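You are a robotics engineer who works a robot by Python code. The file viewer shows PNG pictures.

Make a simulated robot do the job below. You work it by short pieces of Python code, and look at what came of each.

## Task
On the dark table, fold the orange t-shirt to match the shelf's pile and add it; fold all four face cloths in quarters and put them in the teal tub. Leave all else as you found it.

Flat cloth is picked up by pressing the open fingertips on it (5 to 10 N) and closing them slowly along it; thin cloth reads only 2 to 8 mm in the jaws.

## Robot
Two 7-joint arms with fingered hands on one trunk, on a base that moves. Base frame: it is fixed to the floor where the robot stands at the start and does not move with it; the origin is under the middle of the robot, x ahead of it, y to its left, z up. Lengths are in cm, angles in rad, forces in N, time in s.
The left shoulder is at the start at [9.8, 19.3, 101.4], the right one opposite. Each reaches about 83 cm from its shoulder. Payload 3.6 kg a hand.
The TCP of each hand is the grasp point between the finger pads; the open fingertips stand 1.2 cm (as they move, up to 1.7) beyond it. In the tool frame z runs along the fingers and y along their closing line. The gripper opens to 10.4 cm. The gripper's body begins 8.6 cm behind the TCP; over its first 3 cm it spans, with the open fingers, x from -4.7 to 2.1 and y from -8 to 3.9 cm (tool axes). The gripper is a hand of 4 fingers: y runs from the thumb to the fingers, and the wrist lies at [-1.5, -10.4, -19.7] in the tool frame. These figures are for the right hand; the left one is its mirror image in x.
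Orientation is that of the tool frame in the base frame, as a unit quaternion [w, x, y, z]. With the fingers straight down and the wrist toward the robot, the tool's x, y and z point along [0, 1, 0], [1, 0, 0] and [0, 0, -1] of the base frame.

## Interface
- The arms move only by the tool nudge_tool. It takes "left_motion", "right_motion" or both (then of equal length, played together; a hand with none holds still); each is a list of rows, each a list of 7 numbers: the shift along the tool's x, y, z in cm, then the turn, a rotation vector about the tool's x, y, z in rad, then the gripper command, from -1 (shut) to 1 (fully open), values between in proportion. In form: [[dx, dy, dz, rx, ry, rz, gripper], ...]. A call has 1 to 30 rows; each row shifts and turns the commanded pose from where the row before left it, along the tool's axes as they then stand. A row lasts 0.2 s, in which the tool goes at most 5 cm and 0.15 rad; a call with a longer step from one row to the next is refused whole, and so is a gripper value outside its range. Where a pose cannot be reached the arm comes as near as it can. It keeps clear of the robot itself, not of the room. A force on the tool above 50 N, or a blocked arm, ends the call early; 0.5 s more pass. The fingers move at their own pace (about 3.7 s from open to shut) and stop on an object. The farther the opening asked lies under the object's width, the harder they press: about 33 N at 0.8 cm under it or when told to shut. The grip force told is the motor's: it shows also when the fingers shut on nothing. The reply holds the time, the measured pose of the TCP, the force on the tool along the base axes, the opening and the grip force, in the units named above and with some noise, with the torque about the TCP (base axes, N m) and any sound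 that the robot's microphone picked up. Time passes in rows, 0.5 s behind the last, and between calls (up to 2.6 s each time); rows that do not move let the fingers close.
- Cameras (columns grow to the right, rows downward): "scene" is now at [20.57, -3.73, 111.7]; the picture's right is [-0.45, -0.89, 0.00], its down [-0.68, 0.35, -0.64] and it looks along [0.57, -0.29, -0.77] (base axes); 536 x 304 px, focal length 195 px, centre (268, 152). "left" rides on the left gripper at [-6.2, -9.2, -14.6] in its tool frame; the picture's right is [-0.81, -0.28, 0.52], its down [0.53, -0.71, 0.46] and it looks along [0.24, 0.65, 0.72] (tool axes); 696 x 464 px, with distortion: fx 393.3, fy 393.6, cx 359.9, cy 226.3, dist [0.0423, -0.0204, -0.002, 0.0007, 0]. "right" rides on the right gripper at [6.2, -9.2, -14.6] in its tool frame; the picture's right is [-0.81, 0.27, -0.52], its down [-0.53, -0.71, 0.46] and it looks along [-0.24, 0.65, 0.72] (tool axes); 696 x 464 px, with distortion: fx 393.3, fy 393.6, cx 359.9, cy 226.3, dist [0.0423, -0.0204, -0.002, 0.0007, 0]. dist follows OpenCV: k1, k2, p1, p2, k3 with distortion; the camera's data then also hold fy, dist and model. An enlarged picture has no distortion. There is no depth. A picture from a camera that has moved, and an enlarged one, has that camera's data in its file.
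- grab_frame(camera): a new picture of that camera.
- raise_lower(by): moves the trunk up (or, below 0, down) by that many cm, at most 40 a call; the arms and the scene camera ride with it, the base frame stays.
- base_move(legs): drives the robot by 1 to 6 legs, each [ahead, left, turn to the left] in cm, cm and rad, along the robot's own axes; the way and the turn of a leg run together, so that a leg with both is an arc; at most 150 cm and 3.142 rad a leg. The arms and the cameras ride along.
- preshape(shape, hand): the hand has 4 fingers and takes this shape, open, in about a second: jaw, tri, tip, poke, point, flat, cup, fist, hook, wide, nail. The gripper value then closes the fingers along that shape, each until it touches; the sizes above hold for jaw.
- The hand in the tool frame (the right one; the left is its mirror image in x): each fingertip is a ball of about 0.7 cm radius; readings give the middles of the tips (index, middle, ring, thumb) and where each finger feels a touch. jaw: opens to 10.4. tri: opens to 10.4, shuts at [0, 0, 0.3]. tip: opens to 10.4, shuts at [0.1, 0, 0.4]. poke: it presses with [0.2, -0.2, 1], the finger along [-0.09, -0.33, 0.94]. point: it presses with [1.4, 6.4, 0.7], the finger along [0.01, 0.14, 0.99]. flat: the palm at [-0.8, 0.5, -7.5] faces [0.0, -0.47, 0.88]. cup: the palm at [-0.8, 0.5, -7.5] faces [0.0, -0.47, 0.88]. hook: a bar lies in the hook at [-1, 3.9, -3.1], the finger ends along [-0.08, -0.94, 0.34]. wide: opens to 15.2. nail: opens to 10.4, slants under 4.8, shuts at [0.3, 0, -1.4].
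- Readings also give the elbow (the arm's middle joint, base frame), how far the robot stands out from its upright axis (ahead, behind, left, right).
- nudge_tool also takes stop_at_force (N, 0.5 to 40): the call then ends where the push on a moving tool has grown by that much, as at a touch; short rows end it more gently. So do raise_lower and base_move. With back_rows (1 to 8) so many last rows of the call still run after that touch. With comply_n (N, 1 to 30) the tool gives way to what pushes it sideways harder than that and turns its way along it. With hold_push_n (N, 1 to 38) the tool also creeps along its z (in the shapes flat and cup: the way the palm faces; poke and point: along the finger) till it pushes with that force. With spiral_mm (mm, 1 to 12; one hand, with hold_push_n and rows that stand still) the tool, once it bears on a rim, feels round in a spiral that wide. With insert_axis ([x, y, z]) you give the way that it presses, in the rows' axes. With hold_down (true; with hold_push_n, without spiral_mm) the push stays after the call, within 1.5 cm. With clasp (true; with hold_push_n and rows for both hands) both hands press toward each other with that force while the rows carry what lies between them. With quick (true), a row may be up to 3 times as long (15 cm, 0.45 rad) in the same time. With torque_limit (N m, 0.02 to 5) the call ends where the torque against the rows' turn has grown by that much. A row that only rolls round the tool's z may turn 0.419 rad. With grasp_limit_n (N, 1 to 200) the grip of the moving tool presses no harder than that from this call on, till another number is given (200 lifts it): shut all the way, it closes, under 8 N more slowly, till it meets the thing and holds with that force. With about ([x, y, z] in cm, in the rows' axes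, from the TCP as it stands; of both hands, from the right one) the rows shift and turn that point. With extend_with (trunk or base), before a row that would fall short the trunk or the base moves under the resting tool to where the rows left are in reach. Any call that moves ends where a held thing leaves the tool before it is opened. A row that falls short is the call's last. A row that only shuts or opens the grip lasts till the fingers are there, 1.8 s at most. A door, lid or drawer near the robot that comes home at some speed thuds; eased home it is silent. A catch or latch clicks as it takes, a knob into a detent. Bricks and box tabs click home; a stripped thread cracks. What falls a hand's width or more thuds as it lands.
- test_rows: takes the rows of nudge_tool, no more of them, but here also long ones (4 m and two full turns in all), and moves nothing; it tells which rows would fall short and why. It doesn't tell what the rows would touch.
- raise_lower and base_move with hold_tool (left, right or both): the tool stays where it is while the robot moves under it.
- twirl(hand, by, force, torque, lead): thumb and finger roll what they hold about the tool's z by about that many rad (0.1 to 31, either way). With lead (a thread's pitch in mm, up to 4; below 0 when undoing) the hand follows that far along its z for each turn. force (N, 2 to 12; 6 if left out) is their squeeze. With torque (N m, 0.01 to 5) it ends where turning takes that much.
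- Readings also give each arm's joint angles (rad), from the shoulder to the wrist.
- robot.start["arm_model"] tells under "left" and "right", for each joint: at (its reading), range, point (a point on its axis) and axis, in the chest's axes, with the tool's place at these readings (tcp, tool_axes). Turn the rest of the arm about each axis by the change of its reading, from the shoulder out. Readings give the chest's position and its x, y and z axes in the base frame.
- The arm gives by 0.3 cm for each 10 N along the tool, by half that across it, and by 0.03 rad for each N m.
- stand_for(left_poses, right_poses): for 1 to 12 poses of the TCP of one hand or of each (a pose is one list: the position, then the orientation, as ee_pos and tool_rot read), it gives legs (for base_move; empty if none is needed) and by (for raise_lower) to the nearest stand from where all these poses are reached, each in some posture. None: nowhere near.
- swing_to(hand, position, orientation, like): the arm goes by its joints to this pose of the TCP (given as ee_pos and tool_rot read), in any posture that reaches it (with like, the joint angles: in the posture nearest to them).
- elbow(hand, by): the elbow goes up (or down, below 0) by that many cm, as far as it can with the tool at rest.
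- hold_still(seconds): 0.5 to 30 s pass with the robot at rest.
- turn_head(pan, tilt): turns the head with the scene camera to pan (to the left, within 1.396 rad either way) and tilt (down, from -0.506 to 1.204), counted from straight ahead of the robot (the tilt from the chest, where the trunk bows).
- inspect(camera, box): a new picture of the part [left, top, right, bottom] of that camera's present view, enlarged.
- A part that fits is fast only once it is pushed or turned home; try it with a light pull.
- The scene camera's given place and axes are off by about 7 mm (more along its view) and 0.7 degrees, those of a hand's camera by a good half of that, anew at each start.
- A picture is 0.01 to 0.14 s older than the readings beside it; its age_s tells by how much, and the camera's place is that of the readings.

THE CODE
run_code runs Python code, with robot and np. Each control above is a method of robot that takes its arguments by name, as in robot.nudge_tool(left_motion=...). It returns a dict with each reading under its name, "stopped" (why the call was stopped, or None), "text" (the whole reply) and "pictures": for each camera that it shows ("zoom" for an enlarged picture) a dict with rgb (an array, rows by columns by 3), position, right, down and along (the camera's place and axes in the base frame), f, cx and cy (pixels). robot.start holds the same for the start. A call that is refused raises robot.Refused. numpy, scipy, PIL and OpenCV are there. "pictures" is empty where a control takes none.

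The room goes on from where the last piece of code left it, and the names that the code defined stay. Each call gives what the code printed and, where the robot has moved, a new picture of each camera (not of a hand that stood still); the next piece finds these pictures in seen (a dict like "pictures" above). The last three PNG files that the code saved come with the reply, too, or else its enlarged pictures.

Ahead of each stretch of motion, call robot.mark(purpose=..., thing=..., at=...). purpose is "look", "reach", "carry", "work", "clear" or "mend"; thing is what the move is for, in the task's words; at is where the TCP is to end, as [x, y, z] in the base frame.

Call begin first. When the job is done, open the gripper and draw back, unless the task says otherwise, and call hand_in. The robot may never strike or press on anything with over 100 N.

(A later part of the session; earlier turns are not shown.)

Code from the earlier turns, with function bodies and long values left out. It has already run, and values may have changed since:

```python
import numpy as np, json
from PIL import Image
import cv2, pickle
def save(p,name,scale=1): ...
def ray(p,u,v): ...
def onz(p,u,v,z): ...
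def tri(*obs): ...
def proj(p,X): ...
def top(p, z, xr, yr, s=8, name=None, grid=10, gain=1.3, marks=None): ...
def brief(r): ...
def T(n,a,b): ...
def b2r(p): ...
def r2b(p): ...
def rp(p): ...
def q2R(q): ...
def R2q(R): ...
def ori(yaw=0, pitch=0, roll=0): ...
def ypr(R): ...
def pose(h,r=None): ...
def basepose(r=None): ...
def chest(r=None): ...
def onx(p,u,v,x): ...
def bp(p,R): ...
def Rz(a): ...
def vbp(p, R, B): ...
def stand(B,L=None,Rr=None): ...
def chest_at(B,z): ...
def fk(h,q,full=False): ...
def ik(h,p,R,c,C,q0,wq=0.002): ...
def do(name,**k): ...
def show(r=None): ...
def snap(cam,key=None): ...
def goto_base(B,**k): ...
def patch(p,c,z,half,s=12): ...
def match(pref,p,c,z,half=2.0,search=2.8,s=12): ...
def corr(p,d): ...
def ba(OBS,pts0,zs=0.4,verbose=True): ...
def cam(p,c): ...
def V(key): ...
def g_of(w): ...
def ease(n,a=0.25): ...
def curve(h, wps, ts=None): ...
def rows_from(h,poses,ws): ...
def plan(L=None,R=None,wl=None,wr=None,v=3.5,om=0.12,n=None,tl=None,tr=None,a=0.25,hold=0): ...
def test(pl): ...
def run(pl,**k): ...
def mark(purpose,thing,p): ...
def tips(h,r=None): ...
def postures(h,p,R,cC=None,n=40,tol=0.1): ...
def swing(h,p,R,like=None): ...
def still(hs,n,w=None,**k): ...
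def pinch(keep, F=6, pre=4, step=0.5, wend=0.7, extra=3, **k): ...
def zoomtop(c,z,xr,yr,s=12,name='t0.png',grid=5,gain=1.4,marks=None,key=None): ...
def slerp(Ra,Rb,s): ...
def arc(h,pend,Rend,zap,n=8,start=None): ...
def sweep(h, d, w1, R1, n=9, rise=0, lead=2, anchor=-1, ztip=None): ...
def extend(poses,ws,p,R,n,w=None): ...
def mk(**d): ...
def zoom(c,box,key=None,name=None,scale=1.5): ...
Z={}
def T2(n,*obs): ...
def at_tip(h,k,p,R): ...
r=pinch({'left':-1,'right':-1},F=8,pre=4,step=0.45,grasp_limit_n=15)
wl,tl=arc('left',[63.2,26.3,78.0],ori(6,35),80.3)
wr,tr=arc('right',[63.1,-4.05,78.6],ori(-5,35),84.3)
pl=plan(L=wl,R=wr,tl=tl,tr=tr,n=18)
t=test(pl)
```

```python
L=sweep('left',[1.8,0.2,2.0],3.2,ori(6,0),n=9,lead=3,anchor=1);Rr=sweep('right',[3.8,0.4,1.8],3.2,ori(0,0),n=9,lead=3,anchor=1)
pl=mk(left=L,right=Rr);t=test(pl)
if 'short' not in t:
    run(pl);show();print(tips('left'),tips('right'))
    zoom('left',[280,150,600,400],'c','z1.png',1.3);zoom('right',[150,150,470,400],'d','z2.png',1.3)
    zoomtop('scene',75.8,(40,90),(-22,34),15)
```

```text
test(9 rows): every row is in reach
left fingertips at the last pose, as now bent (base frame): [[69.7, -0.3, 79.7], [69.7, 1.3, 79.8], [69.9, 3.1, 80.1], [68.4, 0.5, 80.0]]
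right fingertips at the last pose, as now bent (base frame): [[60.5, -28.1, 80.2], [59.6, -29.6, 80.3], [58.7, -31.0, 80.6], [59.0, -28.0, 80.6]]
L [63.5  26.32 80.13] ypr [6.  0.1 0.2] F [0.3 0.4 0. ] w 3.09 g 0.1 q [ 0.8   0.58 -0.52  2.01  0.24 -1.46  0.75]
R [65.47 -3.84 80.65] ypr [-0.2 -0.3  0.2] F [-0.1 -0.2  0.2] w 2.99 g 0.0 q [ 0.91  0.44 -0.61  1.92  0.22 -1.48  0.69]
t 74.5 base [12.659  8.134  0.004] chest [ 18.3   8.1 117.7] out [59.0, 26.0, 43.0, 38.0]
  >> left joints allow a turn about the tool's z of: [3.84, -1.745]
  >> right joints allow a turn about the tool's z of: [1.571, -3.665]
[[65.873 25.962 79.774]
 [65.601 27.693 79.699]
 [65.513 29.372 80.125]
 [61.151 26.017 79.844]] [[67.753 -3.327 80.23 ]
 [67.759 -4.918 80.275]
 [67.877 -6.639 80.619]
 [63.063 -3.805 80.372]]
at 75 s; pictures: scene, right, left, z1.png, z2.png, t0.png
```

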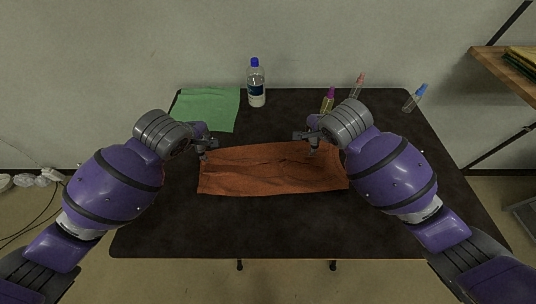

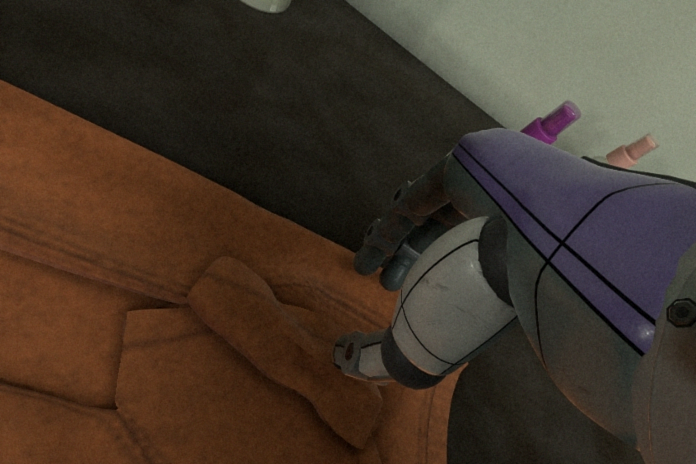

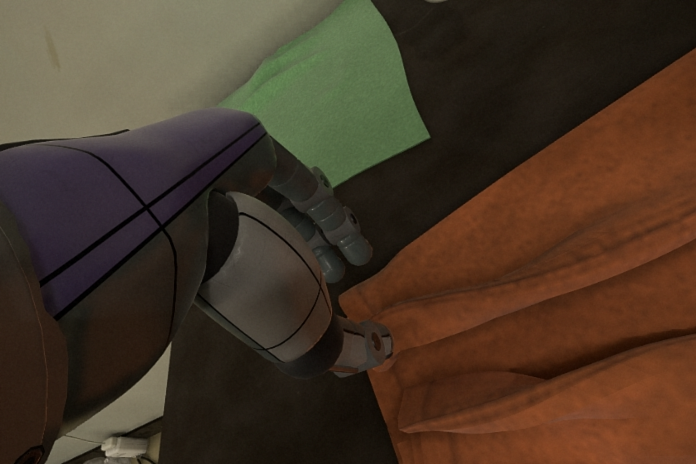

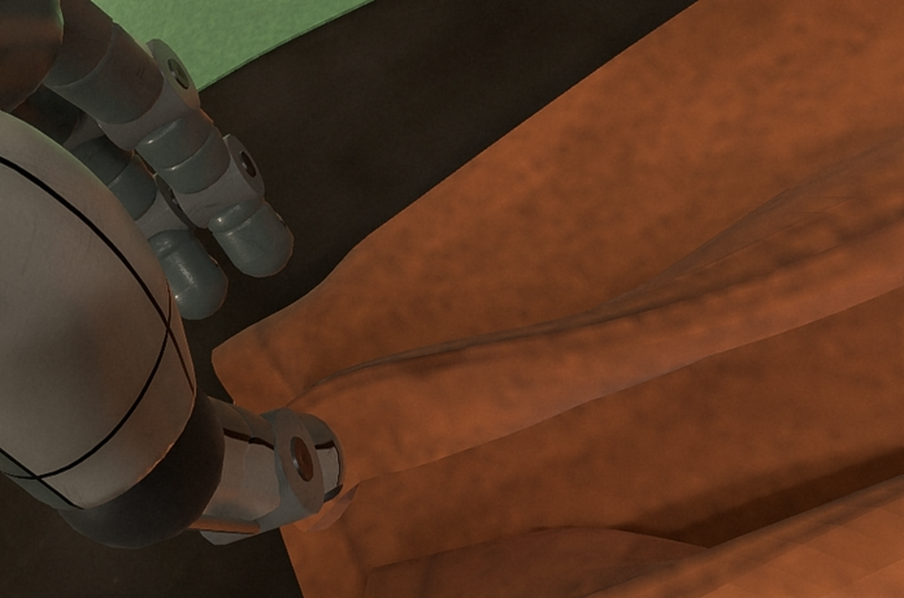

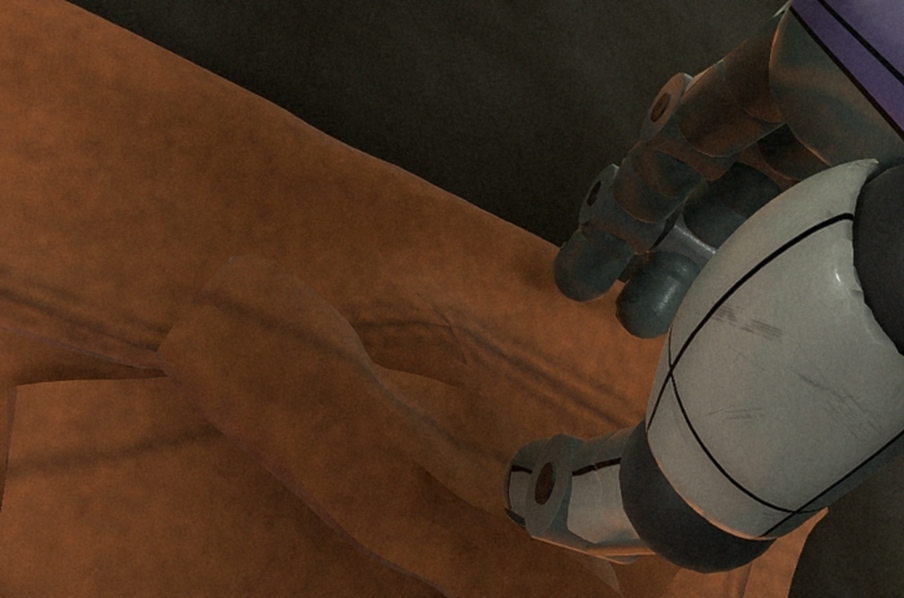

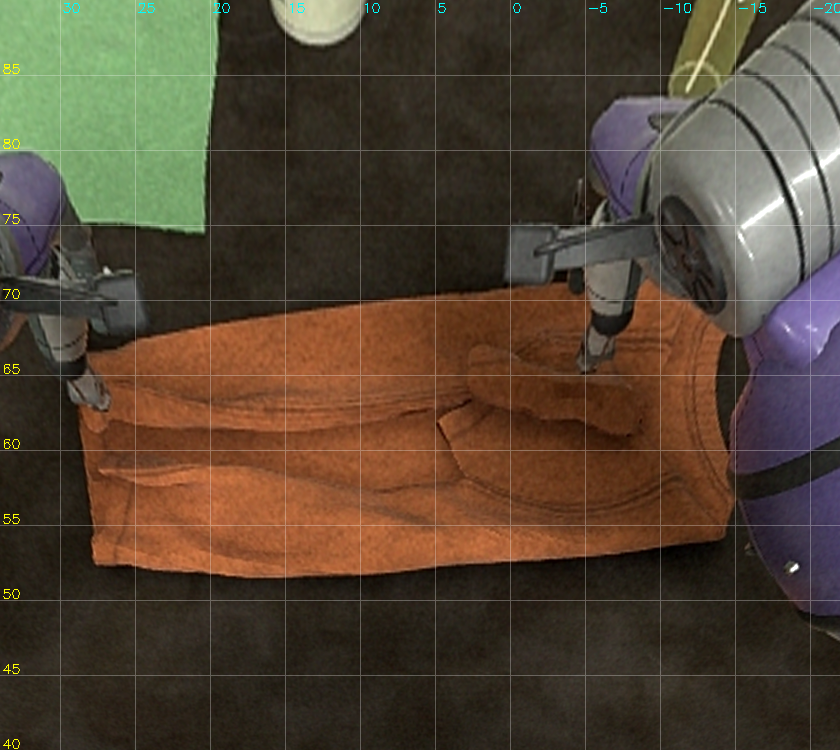

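```python
RR=ori(-8,-10)
wr=[(at_tip('right',0,[67.8,-2.3,77.9],RR),RR),(at_tip('right',0,[66.3,-2.0,77.1],RR),RR),(at_tip('right',0,[57.3,0.2,77.1],RR),RR),([53.5,2,82],ori(10,-5))]
wl=[([60,33,86],ori(-10,0)),([50,44,92],ori(-45,0))]
pl=plan(L=wl,R=wr,tr=[0.13,0.24,0.78,1],tl=[0.45,1],n=19,a=0.12);t=test(pl)
if 'short' not in t:
    mark('work','orange t-shirt',[55,0,77.5])
    run(pl);show()
    zoomtop('scene',75.8,(40,90),(-22,34),15)
```

```text
test(19 rows): every row is in reach
left fingertips at the last pose, as now bent (base frame): [[63.2, 19.6, 91.6], [64.8, 20.3, 91.6], [66.4, 20.9, 92.0], [61.9, 24.2, 91.7]]
right fingertips at the last pose, as now bent (base frame): [[52.6, -18.2, 81.3], [52.3, -19.9, 81.3], [52.0, -21.6, 81.7], [47.9, -17.8, 81.8]]
L [49.99 44.03 91.99] ypr [-44.9   0.2  -0.3] F [ 0.   0.2 -0.1] w 3.09 g 0.1 q [-0.    1.09  0.65  2.1   1.6  -1.31 -0.56]
R [53.49  1.95 81.88] ypr [10.2 -4.9 -0. ] F [-0.2  0.2 -0.1] w 2.99 g 0.1 q [ 0.8   0.45 -0.75  2.27  0.21 -1.71  0.73]
t 79.0 base [12.65   8.131  0.004] chest [ 18.3   8.1 117.7] out [47.0, 26.0, 56.0, 38.0]
  >> left joints allow a turn about the tool's z of: [2.967, -1.92]
  >> right joints allow a turn about the tool's z of: [0.524, -4.189]
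at 79 s; pictures: scene, right, left, t0.png
```

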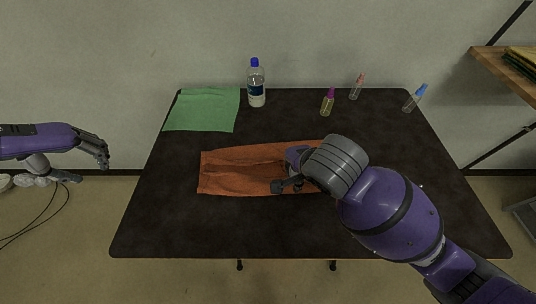

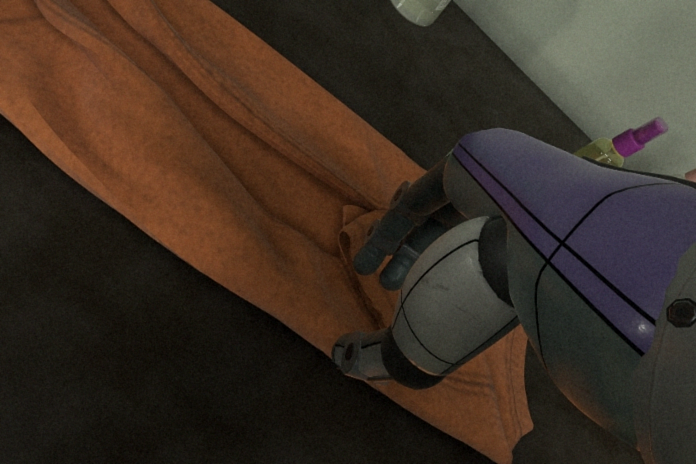

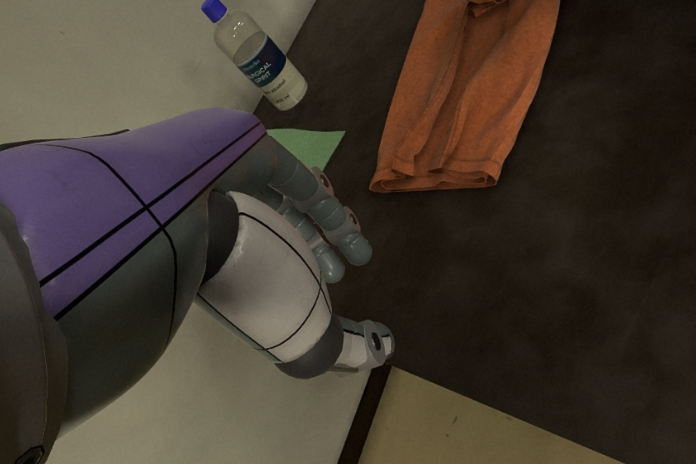

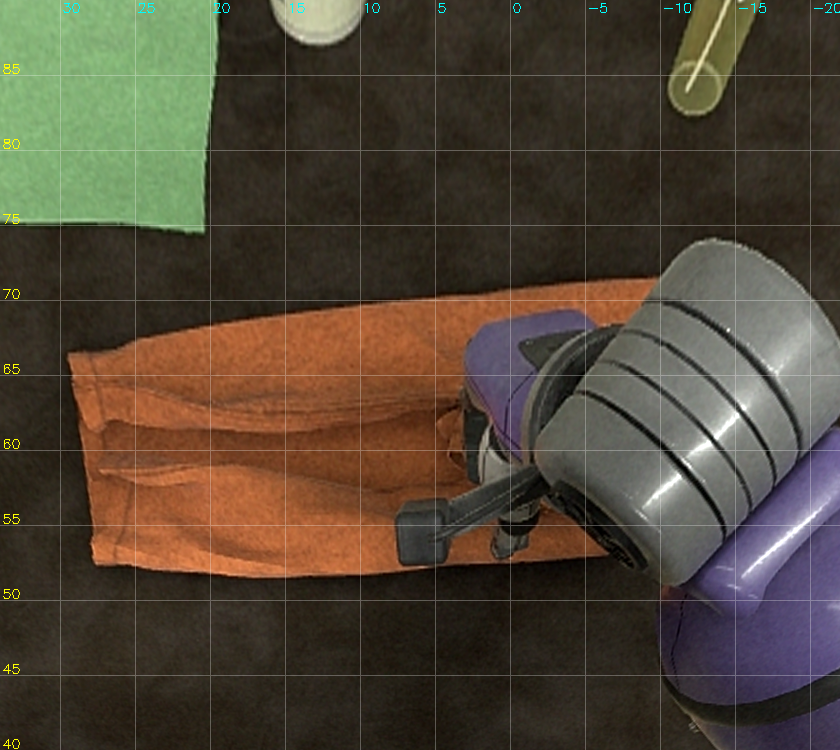

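```python
pl=plan(R=[([55,13,84],ori(50,0)),([59.9,25.0,79.5],ori(96,0))],wr=4.2,om=0.14);t=test(pl)
if 'short' not in t:
    mark('reach','orange t-shirt',[59.9,25,76.5])
    run(pl);show();print(tips('right'))
    zoom('left',[350,0,600,210],'c','z1.png',1.3)
    top(cam(snap('right'),'right'),75.6,(48,72),(12,36),24,'t1.png',grid=2,marks=list(tips('right')),gain=1.6)
    zoomtop('scene',75.8,(40,90),(-22,34),15)
```

```text
test(14 rows): every row is in reach
right fingertips at the last pose, as now bent (base frame): [[65.0, 3.0, 79.1], [66.6, 2.5, 79.1], [68.3, 2.1, 79.5], [64.3, -1.7, 79.2]]
L [49.97 44.04 91.99] ypr [-44.8   0.1  -0.2] F [ 0.   0.2 -0.1] w 3.09 g 0.0 q [-0.    1.09  0.65  2.1   1.59 -1.31 -0.56]
R [59.83 25.04 79.46] ypr [96.   0.1  0.2] F [-0.2  0.1  0. ] w 3.93 g 0.2 q [ 1.33 -0.04 -1.01  1.2   1.12 -1.24 -0.77]
t 82.1 base [12.65   8.131  0.004] chest [ 18.3   8.2 117.7] out [55.0, 26.0, 56.0, 26.0]
  >> right joints allow a turn about the tool's z of: [2.269, -0.698]
[[58.945 27.749 79.046]
 [60.673 27.951 78.999]
 [62.314 28.234 79.392]
 [60.192 22.219 79.166]]
at 82 s; pictures: scene, right, z1.png, t1.png, t0.png
```

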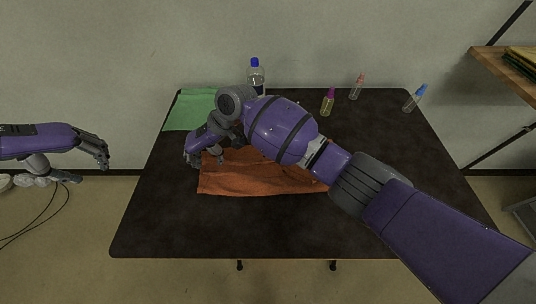

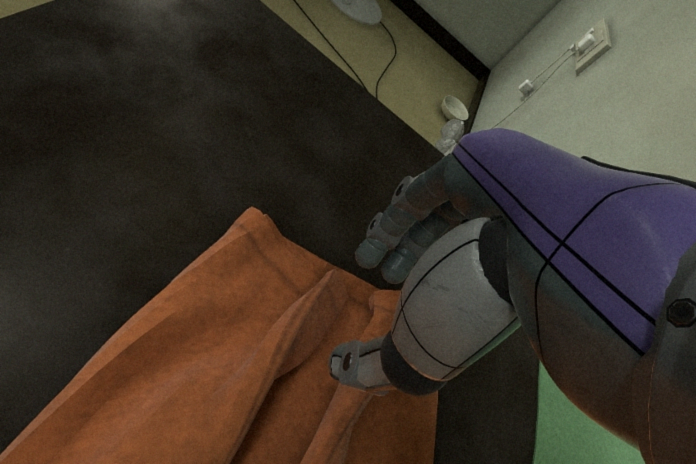

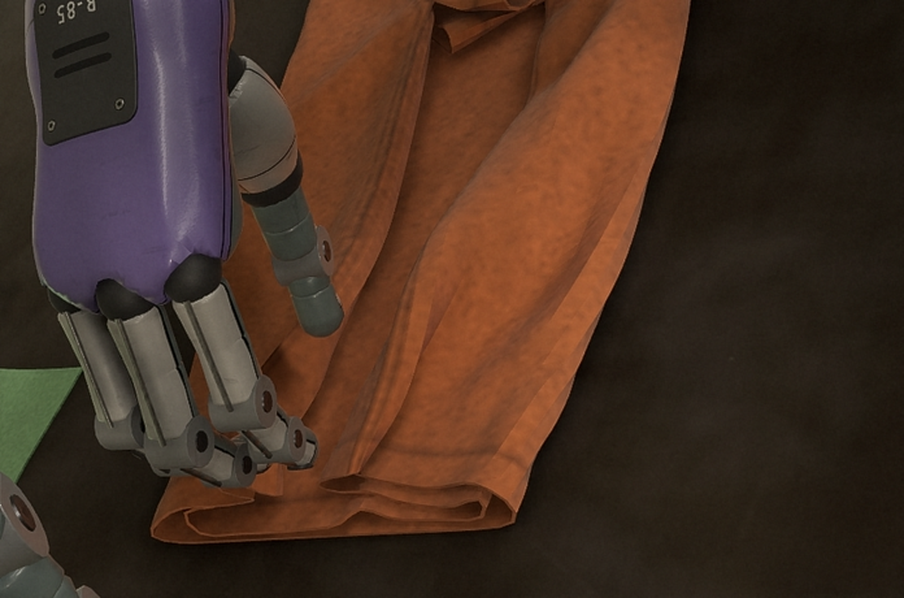

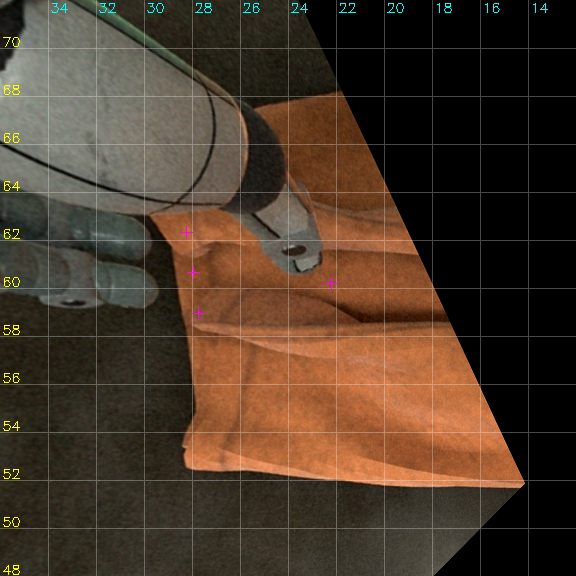

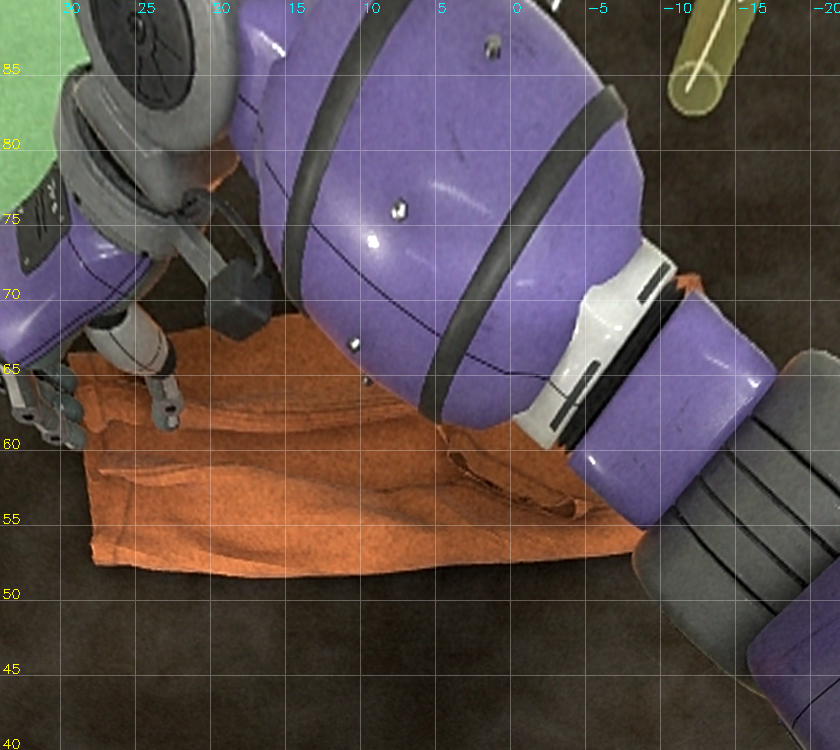

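```python
run(plan(R=[([59.7,24.9,77.1],ori(96,1))],v=1.2))
r=pinch({'right':-1},F=8,pre=5,step=0.45,wend=-0.3,grasp_limit_n=20);show();print(r['right_fingertips'])
zoom('left',[350,0,600,210],'c','z1.png',1.3)
zoomtop('scene',75.8,(40,90),(-22,34),15);
```

```text
L [49.93 44.02 92.01] ypr [-44.8   0.1  -0.2] F [0.2 0.4 0.1] w 3.09 g 0.1 q [-0.    1.09  0.65  2.1   1.59 -1.31 -0.56]
R [60.02 22.85 76.27] ypr [96.   1.  -0.6] F [0.8 1.  8.2] w 0.96 g 19.8 q [ 1.27  0.02 -1.    1.2   1.12 -1.19 -0.86]
t 86.7 base [12.659  8.134  0.002] chest [ 18.2   8.1 117.7] out [55.0, 26.0, 56.0, 26.0]
  >> left_mean force: [0.18, 0.15, 0.0]
  >> right_mean force: [0.89, 1.37, 8.7]
  >> right joints allow a turn about the tool's z of: [2.094, -0.698]
[[0.7, 1.29, 0.46], [-1.09, 1.11, 0.17], [-2.83, 0.85, 0.12], [0.09, -0.3, -0.07]]
at 87 s; pictures: scene, right, z1.png, t0.png
```

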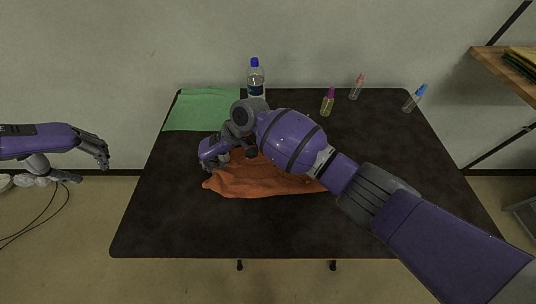

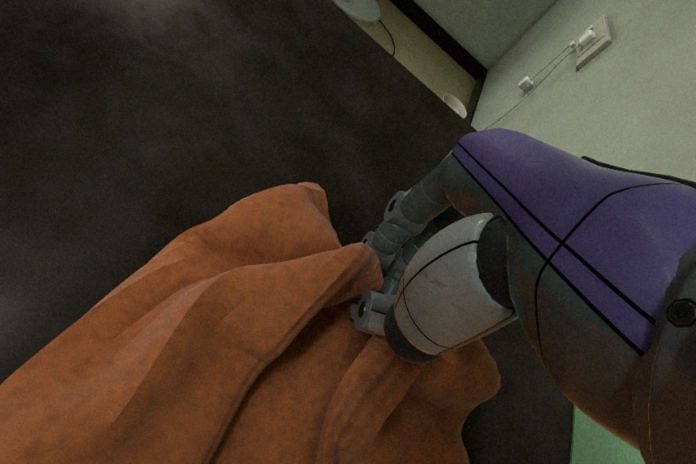

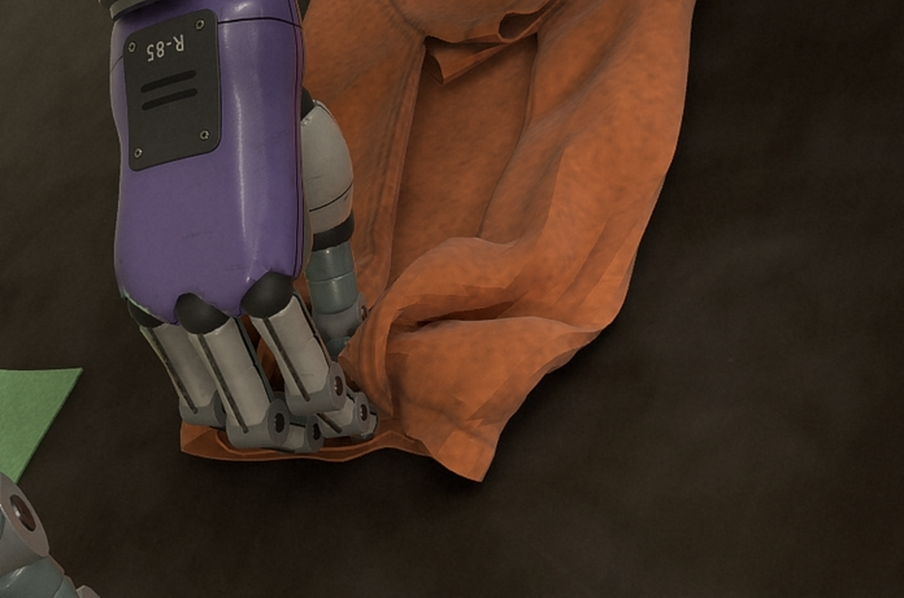

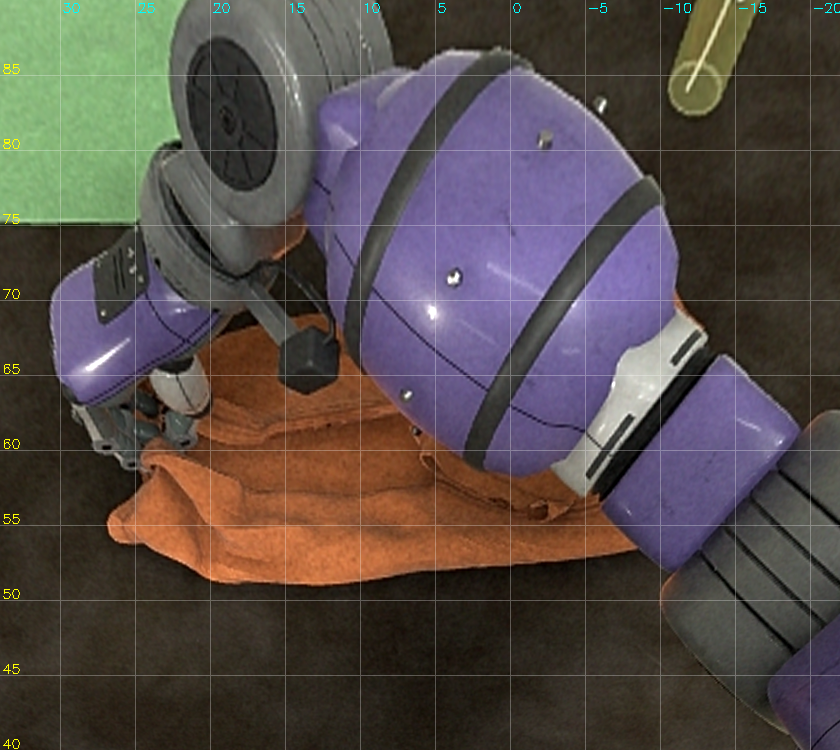

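```python
wr,tr=arc('right',[62.6,-7.6,79.6],ori(96,35),90.5,n=10)
ARC=(wr,tr)
pl=plan(R=wr,tr=tr,n=24);t=test(pl)
if 'short' not in t:
    mark('work','orange t-shirt',[62.6,-7.6,79.6])
    run(plan(R=wr[:5],tr=tr[:5]*2,n=12));show()
    zoom('left',[350,0,650,210],'c','z1.png',1.3)
```

```text
test(24 rows): every row is in reach
right fingertips at the last pose, as now bent (base frame): [[54.8, -29.4, 79.6], [56.4, -30.1, 79.5], [57.9, -30.9, 79.6], [54.9, -31.0, 79.1]]
L [49.96 44.03 92.  ] ypr [-44.8   0.1  -0.2] F [ 0.1  0.3 -0.1] w 3.09 g 0.1 q [-0.    1.09  0.65  2.1   1.59 -1.31 -0.56]
R [61.35  7.39 90.1 ] ypr [95.7 17.5 -0.2] F [ 0.6 -0.2  0. ] w 0.34 g 20.1 q [ 1.22  0.44 -0.62  1.61  1.56 -1.41 -0.94]
t 89.8 base [12.659  8.134  0.004] chest [ 18.3   8.1 117.7] out [57.0, 26.0, 56.0, 38.0]
  >> right joints allow a turn about the tool's z of: [2.094, -2.269]
at 91 s; pictures: scene, right, z1.png
```

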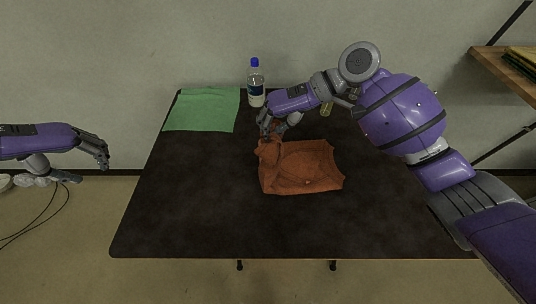

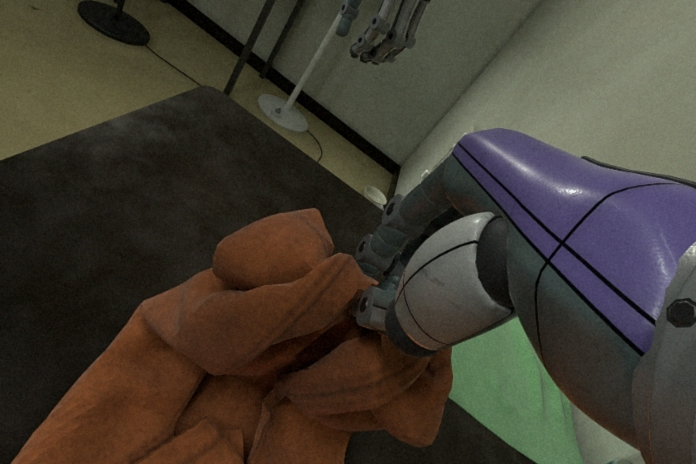

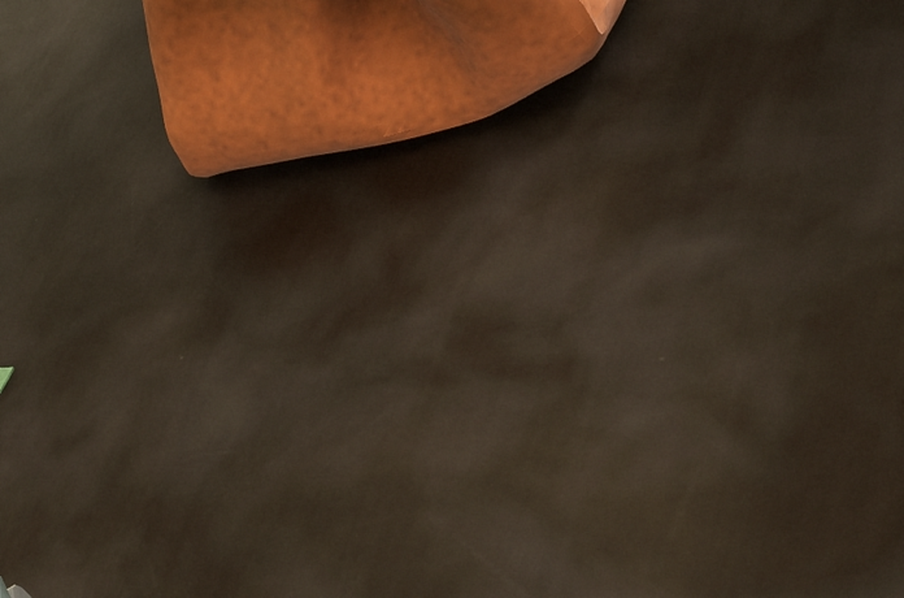

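```python
zoom('scene',[240,120,360,200],'a','z2.png',2)
zoomtop('scene',75.8,(45,80),(-22,22),18);
```

```text
at 91 s; pictures: z2.png, t0.png
```

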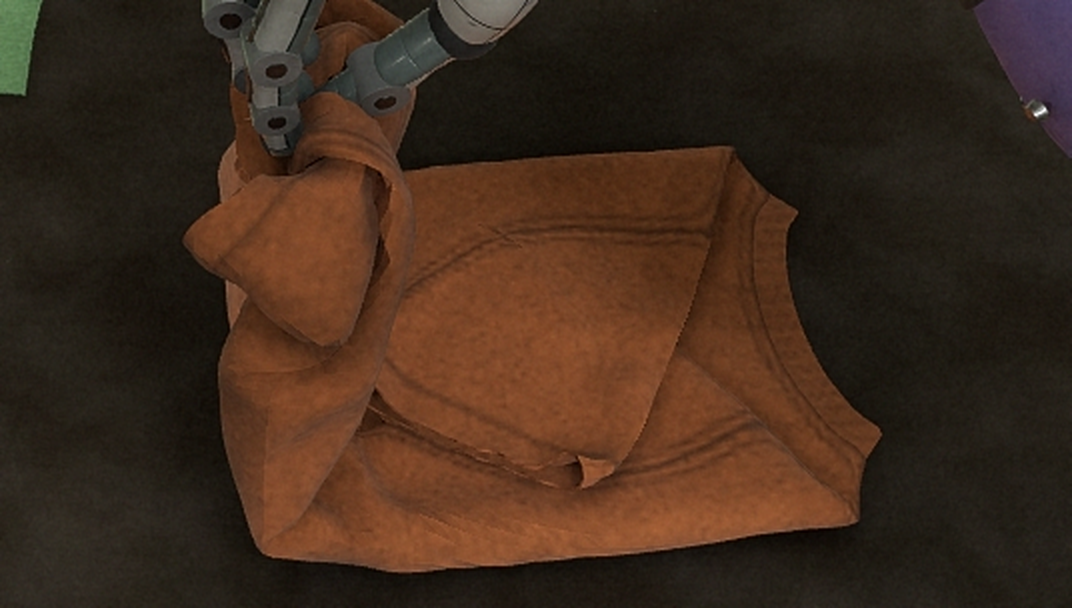

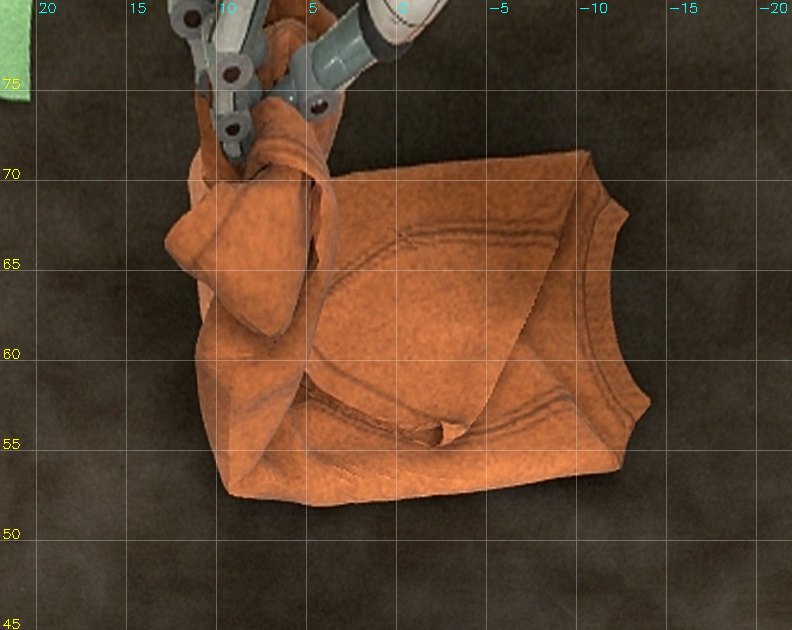

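```python
wr=[([61.6,3.6,89.5],ori(96,21)),([61.9,0,87.8],ori(96,25)),([62.1,-3,85.3],ori(96,29)),([62.2,-4.9,82.6],ori(96,32)),([62.3,-5.8,80.2],ori(96,35))]
run(plan(R=wr,n=12));show()
zoom('scene',[240,120,360,200],'a','z2.png',2)
zoomtop('scene',76.5,(45,80),(-22,22),18);
```

```text
L [49.97 44.03 91.99] ypr [-44.8   0.1  -0.2] F [ 0.1  0.2 -0.1] w 3.09 g 0.0 q [-0.    1.09  0.65  2.1   1.59 -1.31 -0.56]
R [62.24 -5.63 80.14] ypr [96.  35.   0.3] F [ 1.  -0.9  0.5] w 0.34 g 19.9 q [ 1.06  0.5  -0.39  1.06  1.87 -1.6  -1.65]
t 93.4 base [12.659  8.134  0.004] chest [ 18.3   8.1 117.7] out [57.0, 26.0, 56.0, 42.0]
  >> right joints allow a turn about the tool's z of: [4.189, -1.396]
at 94 s; pictures: scene, right, z2.png, t0.png
```

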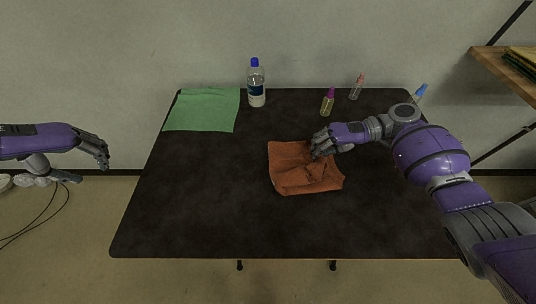

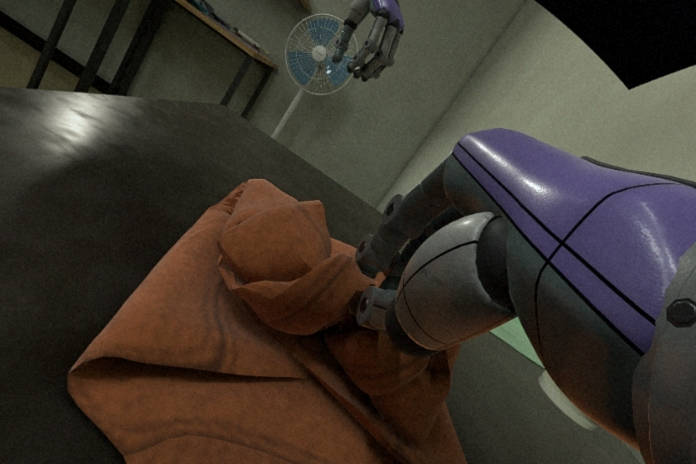

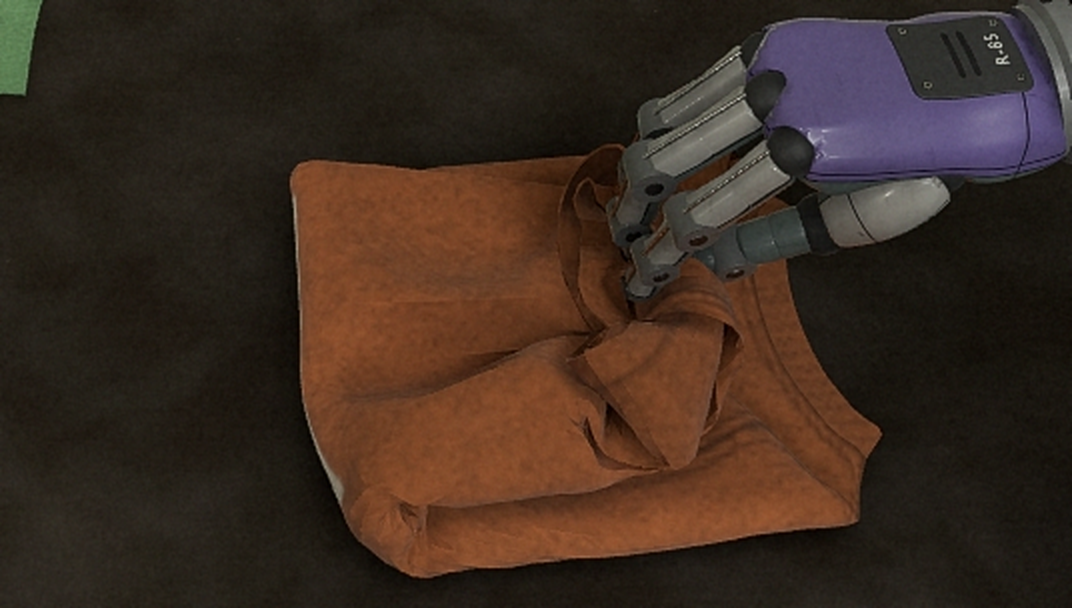

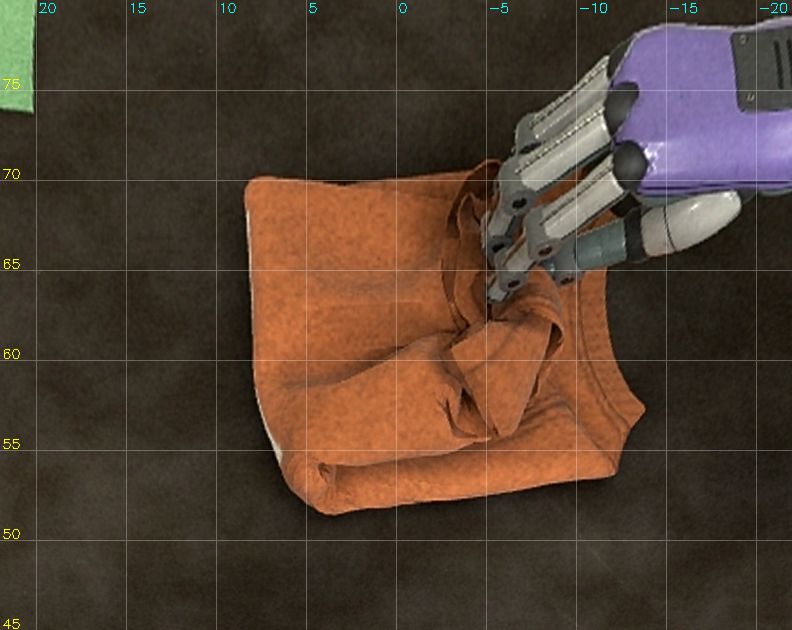

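```python
Rr=sweep('right',[-0.5,3.6,2.0],3.6,ori(96,-6),n=11,lead=5,anchor=1)
pl=mk(right=Rr);t=test(pl)
if 'short' not in t:
    run(pl);show();print(tips('right'))
    zoom('scene',[250,125,360,200],'a','z2.png',2);zoom('right',[100,150,500,464],'d','z1.png',1.4)
    zoomtop('scene',77,(45,80),(-22,22),18)
```

```text
test(11 rows): every row is in reach
right fingertips at the last pose, as now bent (base frame): [[55.7, -25.4, 82.3], [57.3, -26.3, 82.6], [58.8, -27.0, 82.8], [56.0, -26.8, 83.0]]
L [49.97 44.06 91.99] ypr [-44.8   0.1  -0.2] F [ 0.3  0.1 -0.1] w 3.09 g 0.1 q [-0.    1.09  0.65  2.1   1.59 -1.31 -0.56]
R [61.97 -3.66 82.97] ypr [96.  -5.9 -0. ] F [-0.4 -0.2 -0.3] w 3.38 g 0.1 q [ 1.23  0.58 -0.72  1.59  1.35 -1.54 -1.  ]
t 96.6 base [12.659  8.134  0.002] chest [ 18.3   8.2 117.6] out [57.0, 26.0, 56.0, 43.0]
  >> right joints allow a turn about the tool's z of: [2.967, -2.269]
[[61.115 -1.292 82.295]
 [62.772 -1.083 82.242]
 [64.522 -0.794 82.765]
 [62.232 -6.269 82.879]]
at 97 s; pictures: scene, right, z2.png, z1.png, t0.png
```

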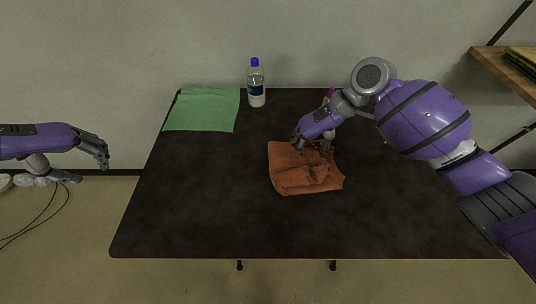

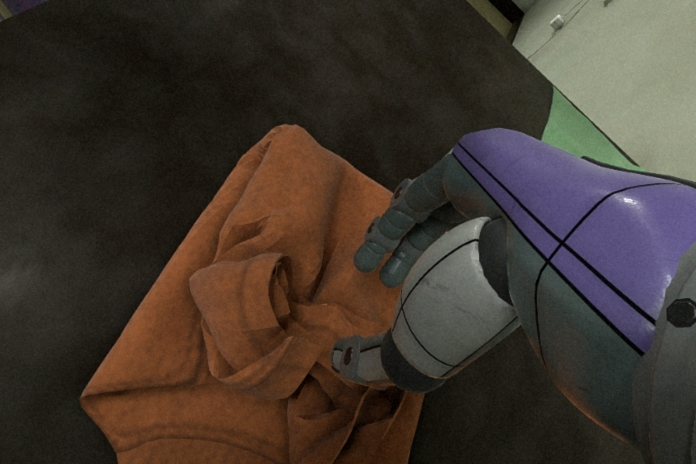

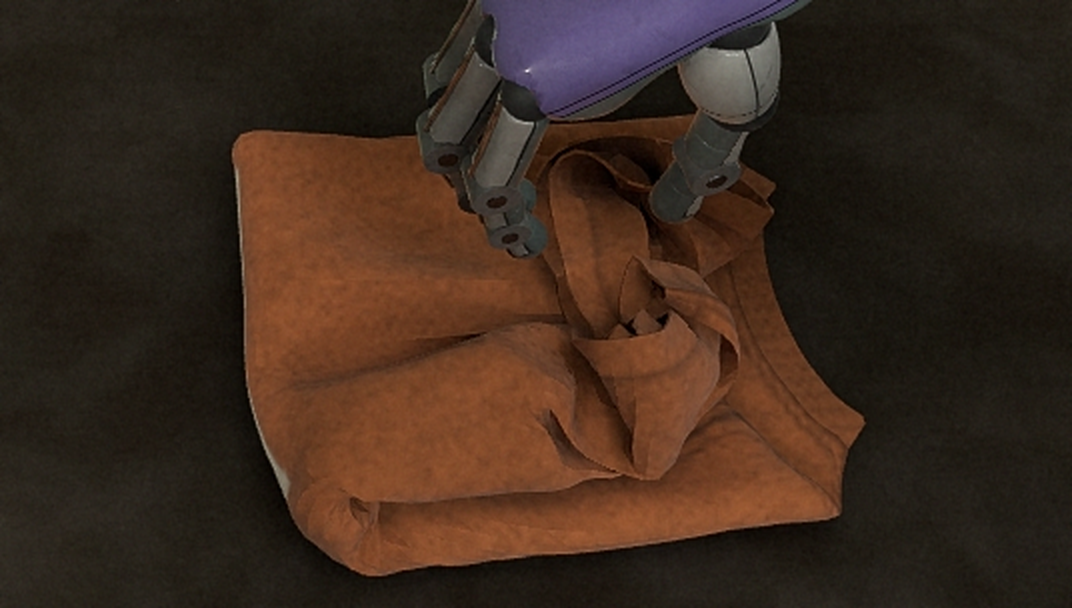

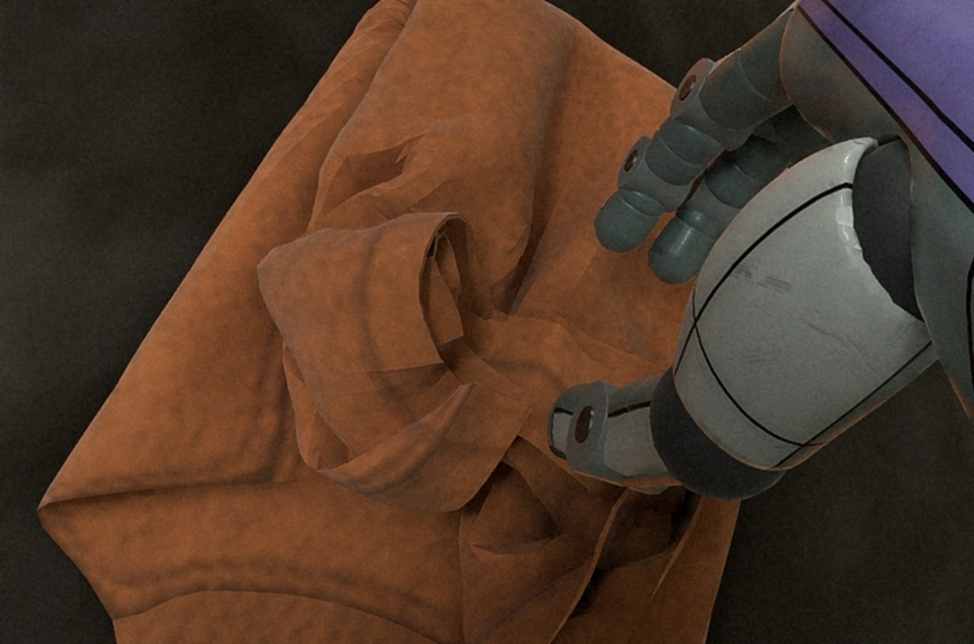

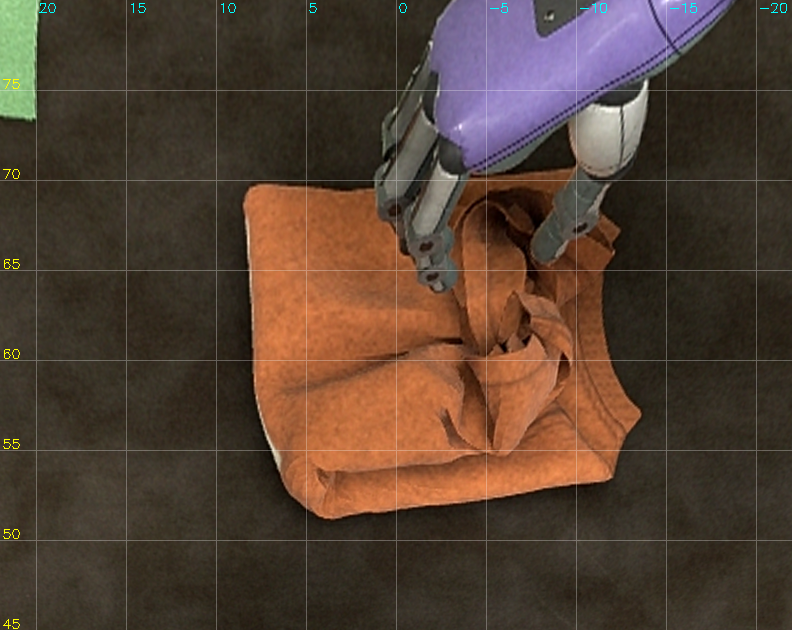

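```python
T2('bunch tip',('a',650,478,2),('d',260,262,1.4))
T2('loop edge',('a',578,340,2),('d',455,213,1.4))
T2('flap corner',('a',637,257,2),('d',470,383,1.4))
T2('shoulder',('a',840,515,2),('d',40,513,1.4))
T2('pleat',('a',548,410,2),('d',405,150,1.4))
T2('groove',('a',560,322,2),('d',510,313,1.4))
def dense(pa,pb,xr,yr,zs,s=8,win=15,name='d0.png',vmin=None,vmax=None,grid=5):
    # plane sweep between two pictures: height map
    C=[]
    for z in zs:
        a=cv2.cvtColor(top(pa,z,xr,yr,s,grid=0,gain=1),cv2.COLOR_RGB2GRAY).astype(np.float32);b=cv2.cvtColor(top(pb,z,xr,yr,s,grid=0,gain=1),cv2.COLOR_RGB2GRAY).astype(np.float32)
        a=cv2.GaussianBlur(a,(0,0),0.8)-cv2.GaussianBlur(a,(0,0),4);b=cv2.GaussianBlur(b,(0,0),0.8)-cv2.GaussianBlur(b,(0,0),4)
        f=lambda m:cv2.GaussianBlur(m,(0,0),win/2.5)
        C.append(f(a*b)/np.sqrt(f(a*a)*f(b*b)+1e-3))
    C=np.array(C);H=np.asarray(zs)[C.argmax(0)];Q=C.max(0)
    return H,Q
H,Q=dense(Z['a'],Z['d'],(50,72),(-15,10),np.arange(75,83,0.1),s=10,win=25)
for i in range(10,220,15):
    print('%5.1f'%(72-i/10),' '.join(('%4.1f'%(H[i,j]-75) if Q[i,j]>0.5 else '   .') for j in range(10,250,15)))
print('     ',' '.join('%4.1f'%(10-j/10) for j in range(10,250,15)))
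```

```text
bunch tip [54.61 -5.76 77.33] [0.05, 0.05]
loop edge [57.75 -3.15 80.92] [0.06, 0.06]
flap corner [60.77 -5.91 80.56] [0.61, 0.61]
shoulder [ 54.29 -12.59  75.32] [0.16, 0.16]
pleat [55.77 -2.07 79.88] [0.03, 0.03]
groove [60.66 -3.25 77.78] [0.22, 0.22]
 71.0  7.4    .    .    .    .    .    .    .    .    .    .    .    .    .    .    .
 69.5    .    .    .    .    .    .    .    .    .    .    .    .    .    .    .    .
 68.0    .    .    .    .    .    .    .    .    .    .    .    .    .    .    .    .
 66.5    .    .    .    .    .    .    .    .    .    .    .    .    .    .    .    .
 65.0    .    .    .    .    .    .    .    .    .    .    .    .    .    .    .    .
 63.5    .    .    .    .    .    .    .    .    .    .    .    .    .    .    .    .
 62.0    .  2.4    .    .    .    .    .    .    .    .    .    .    .    .    .  1.3
 60.5  2.3  2.3  2.3    .  1.0  1.1  1.3  2.9    .    .    .    .    .    .  1.0  1.0
 59.0  2.2  2.2  2.2  2.2  1.6  1.7  1.8    .    .    .    .    .    .    .  1.0  1.0
 57.5  2.2  2.3  2.3    .    .    .    .    .    .    .    .    .    .    .  1.2  1.3
 56.0  2.3    .    .    .    .    .    .    .    .    .    .    .    .    .  1.0  1.3
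 54.5    .    .    .    .    .    .    .    .    .  0.2  0.2  0.3  0.3  0.2  0.2    .
 53.0    .    .  0.6  0.6  0.5  0.4  0.4  0.4  0.3  0.2  0.2  0.3  0.3  0.2  0.2    .
 51.5    .    .  0.6  0.6  0.5  0.4  0.4  0.4  0.3  0.2  0.2  0.2    .    .    .    .
       9.0  7.5  6.0  4.5  3.0  1.5  0.0 -1.5 -3.0 -4.5 -6.0 -7.5 -9.0 -10.5 -12.0 -13.5
at 97 s; pictures: none, as the robot has not moved
```

```python
RR=ori(94,-14)
wr=[(at_tip('right',1,[58.0,1.0,81.5],RR),RR),(at_tip('right',1,[57.8,-0.5,78.6],RR),RR),(at_tip('right',1,[57.8,-4,78.0],RR),RR),(at_tip('right',1,[58.2,-13,77.5],RR),RR),(at_tip('right',1,[60,-14.5,82],RR),RR)]
pl=plan(R=wr,v=1.7,a=0.12);t=test(pl)
if 'short' not in t:
    mark('work','orange t-shirt',wr[3][0])
    run(pl);show()
    zoom('scene',[250,125,360,200],'a','z2.png',2)
    zoomtop('scene',77,(45,80),(-22,22),18)
```

```text
test(23 rows): every row is in reach
right fingertips at the last pose, as now bent (base frame): [[48.5, -35.5, 82.0], [50.1, -36.0, 82.0], [51.8, -36.4, 82.3], [47.6, -40.4, 83.3]]
L [49.96 44.03 92.  ] ypr [-44.8   0.1  -0.2] F [ 0.2  0.2 -0.2] w 3.09 g 0.2 q [-0.    1.09  0.65  2.1   1.59 -1.31 -0.56]
R [ 59.1  -16.92  82.99] ypr [ 93.9 -13.6   0. ] F [-0.6 -0.1 -0.2] w 3.51 g 0.0 q [ 1.14  0.88 -0.65  1.7   1.42 -1.56 -1.1 ]
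t 101.7 base [12.659  8.134  0.004] chest [ 18.3   8.1 117.6] out [53.0, 26.0, 56.0, 50.0]
  >> right joints allow a turn about the tool's z of: [3.665, -2.443]
at 102 s; pictures: scene, right, z2.png, t0.png
```

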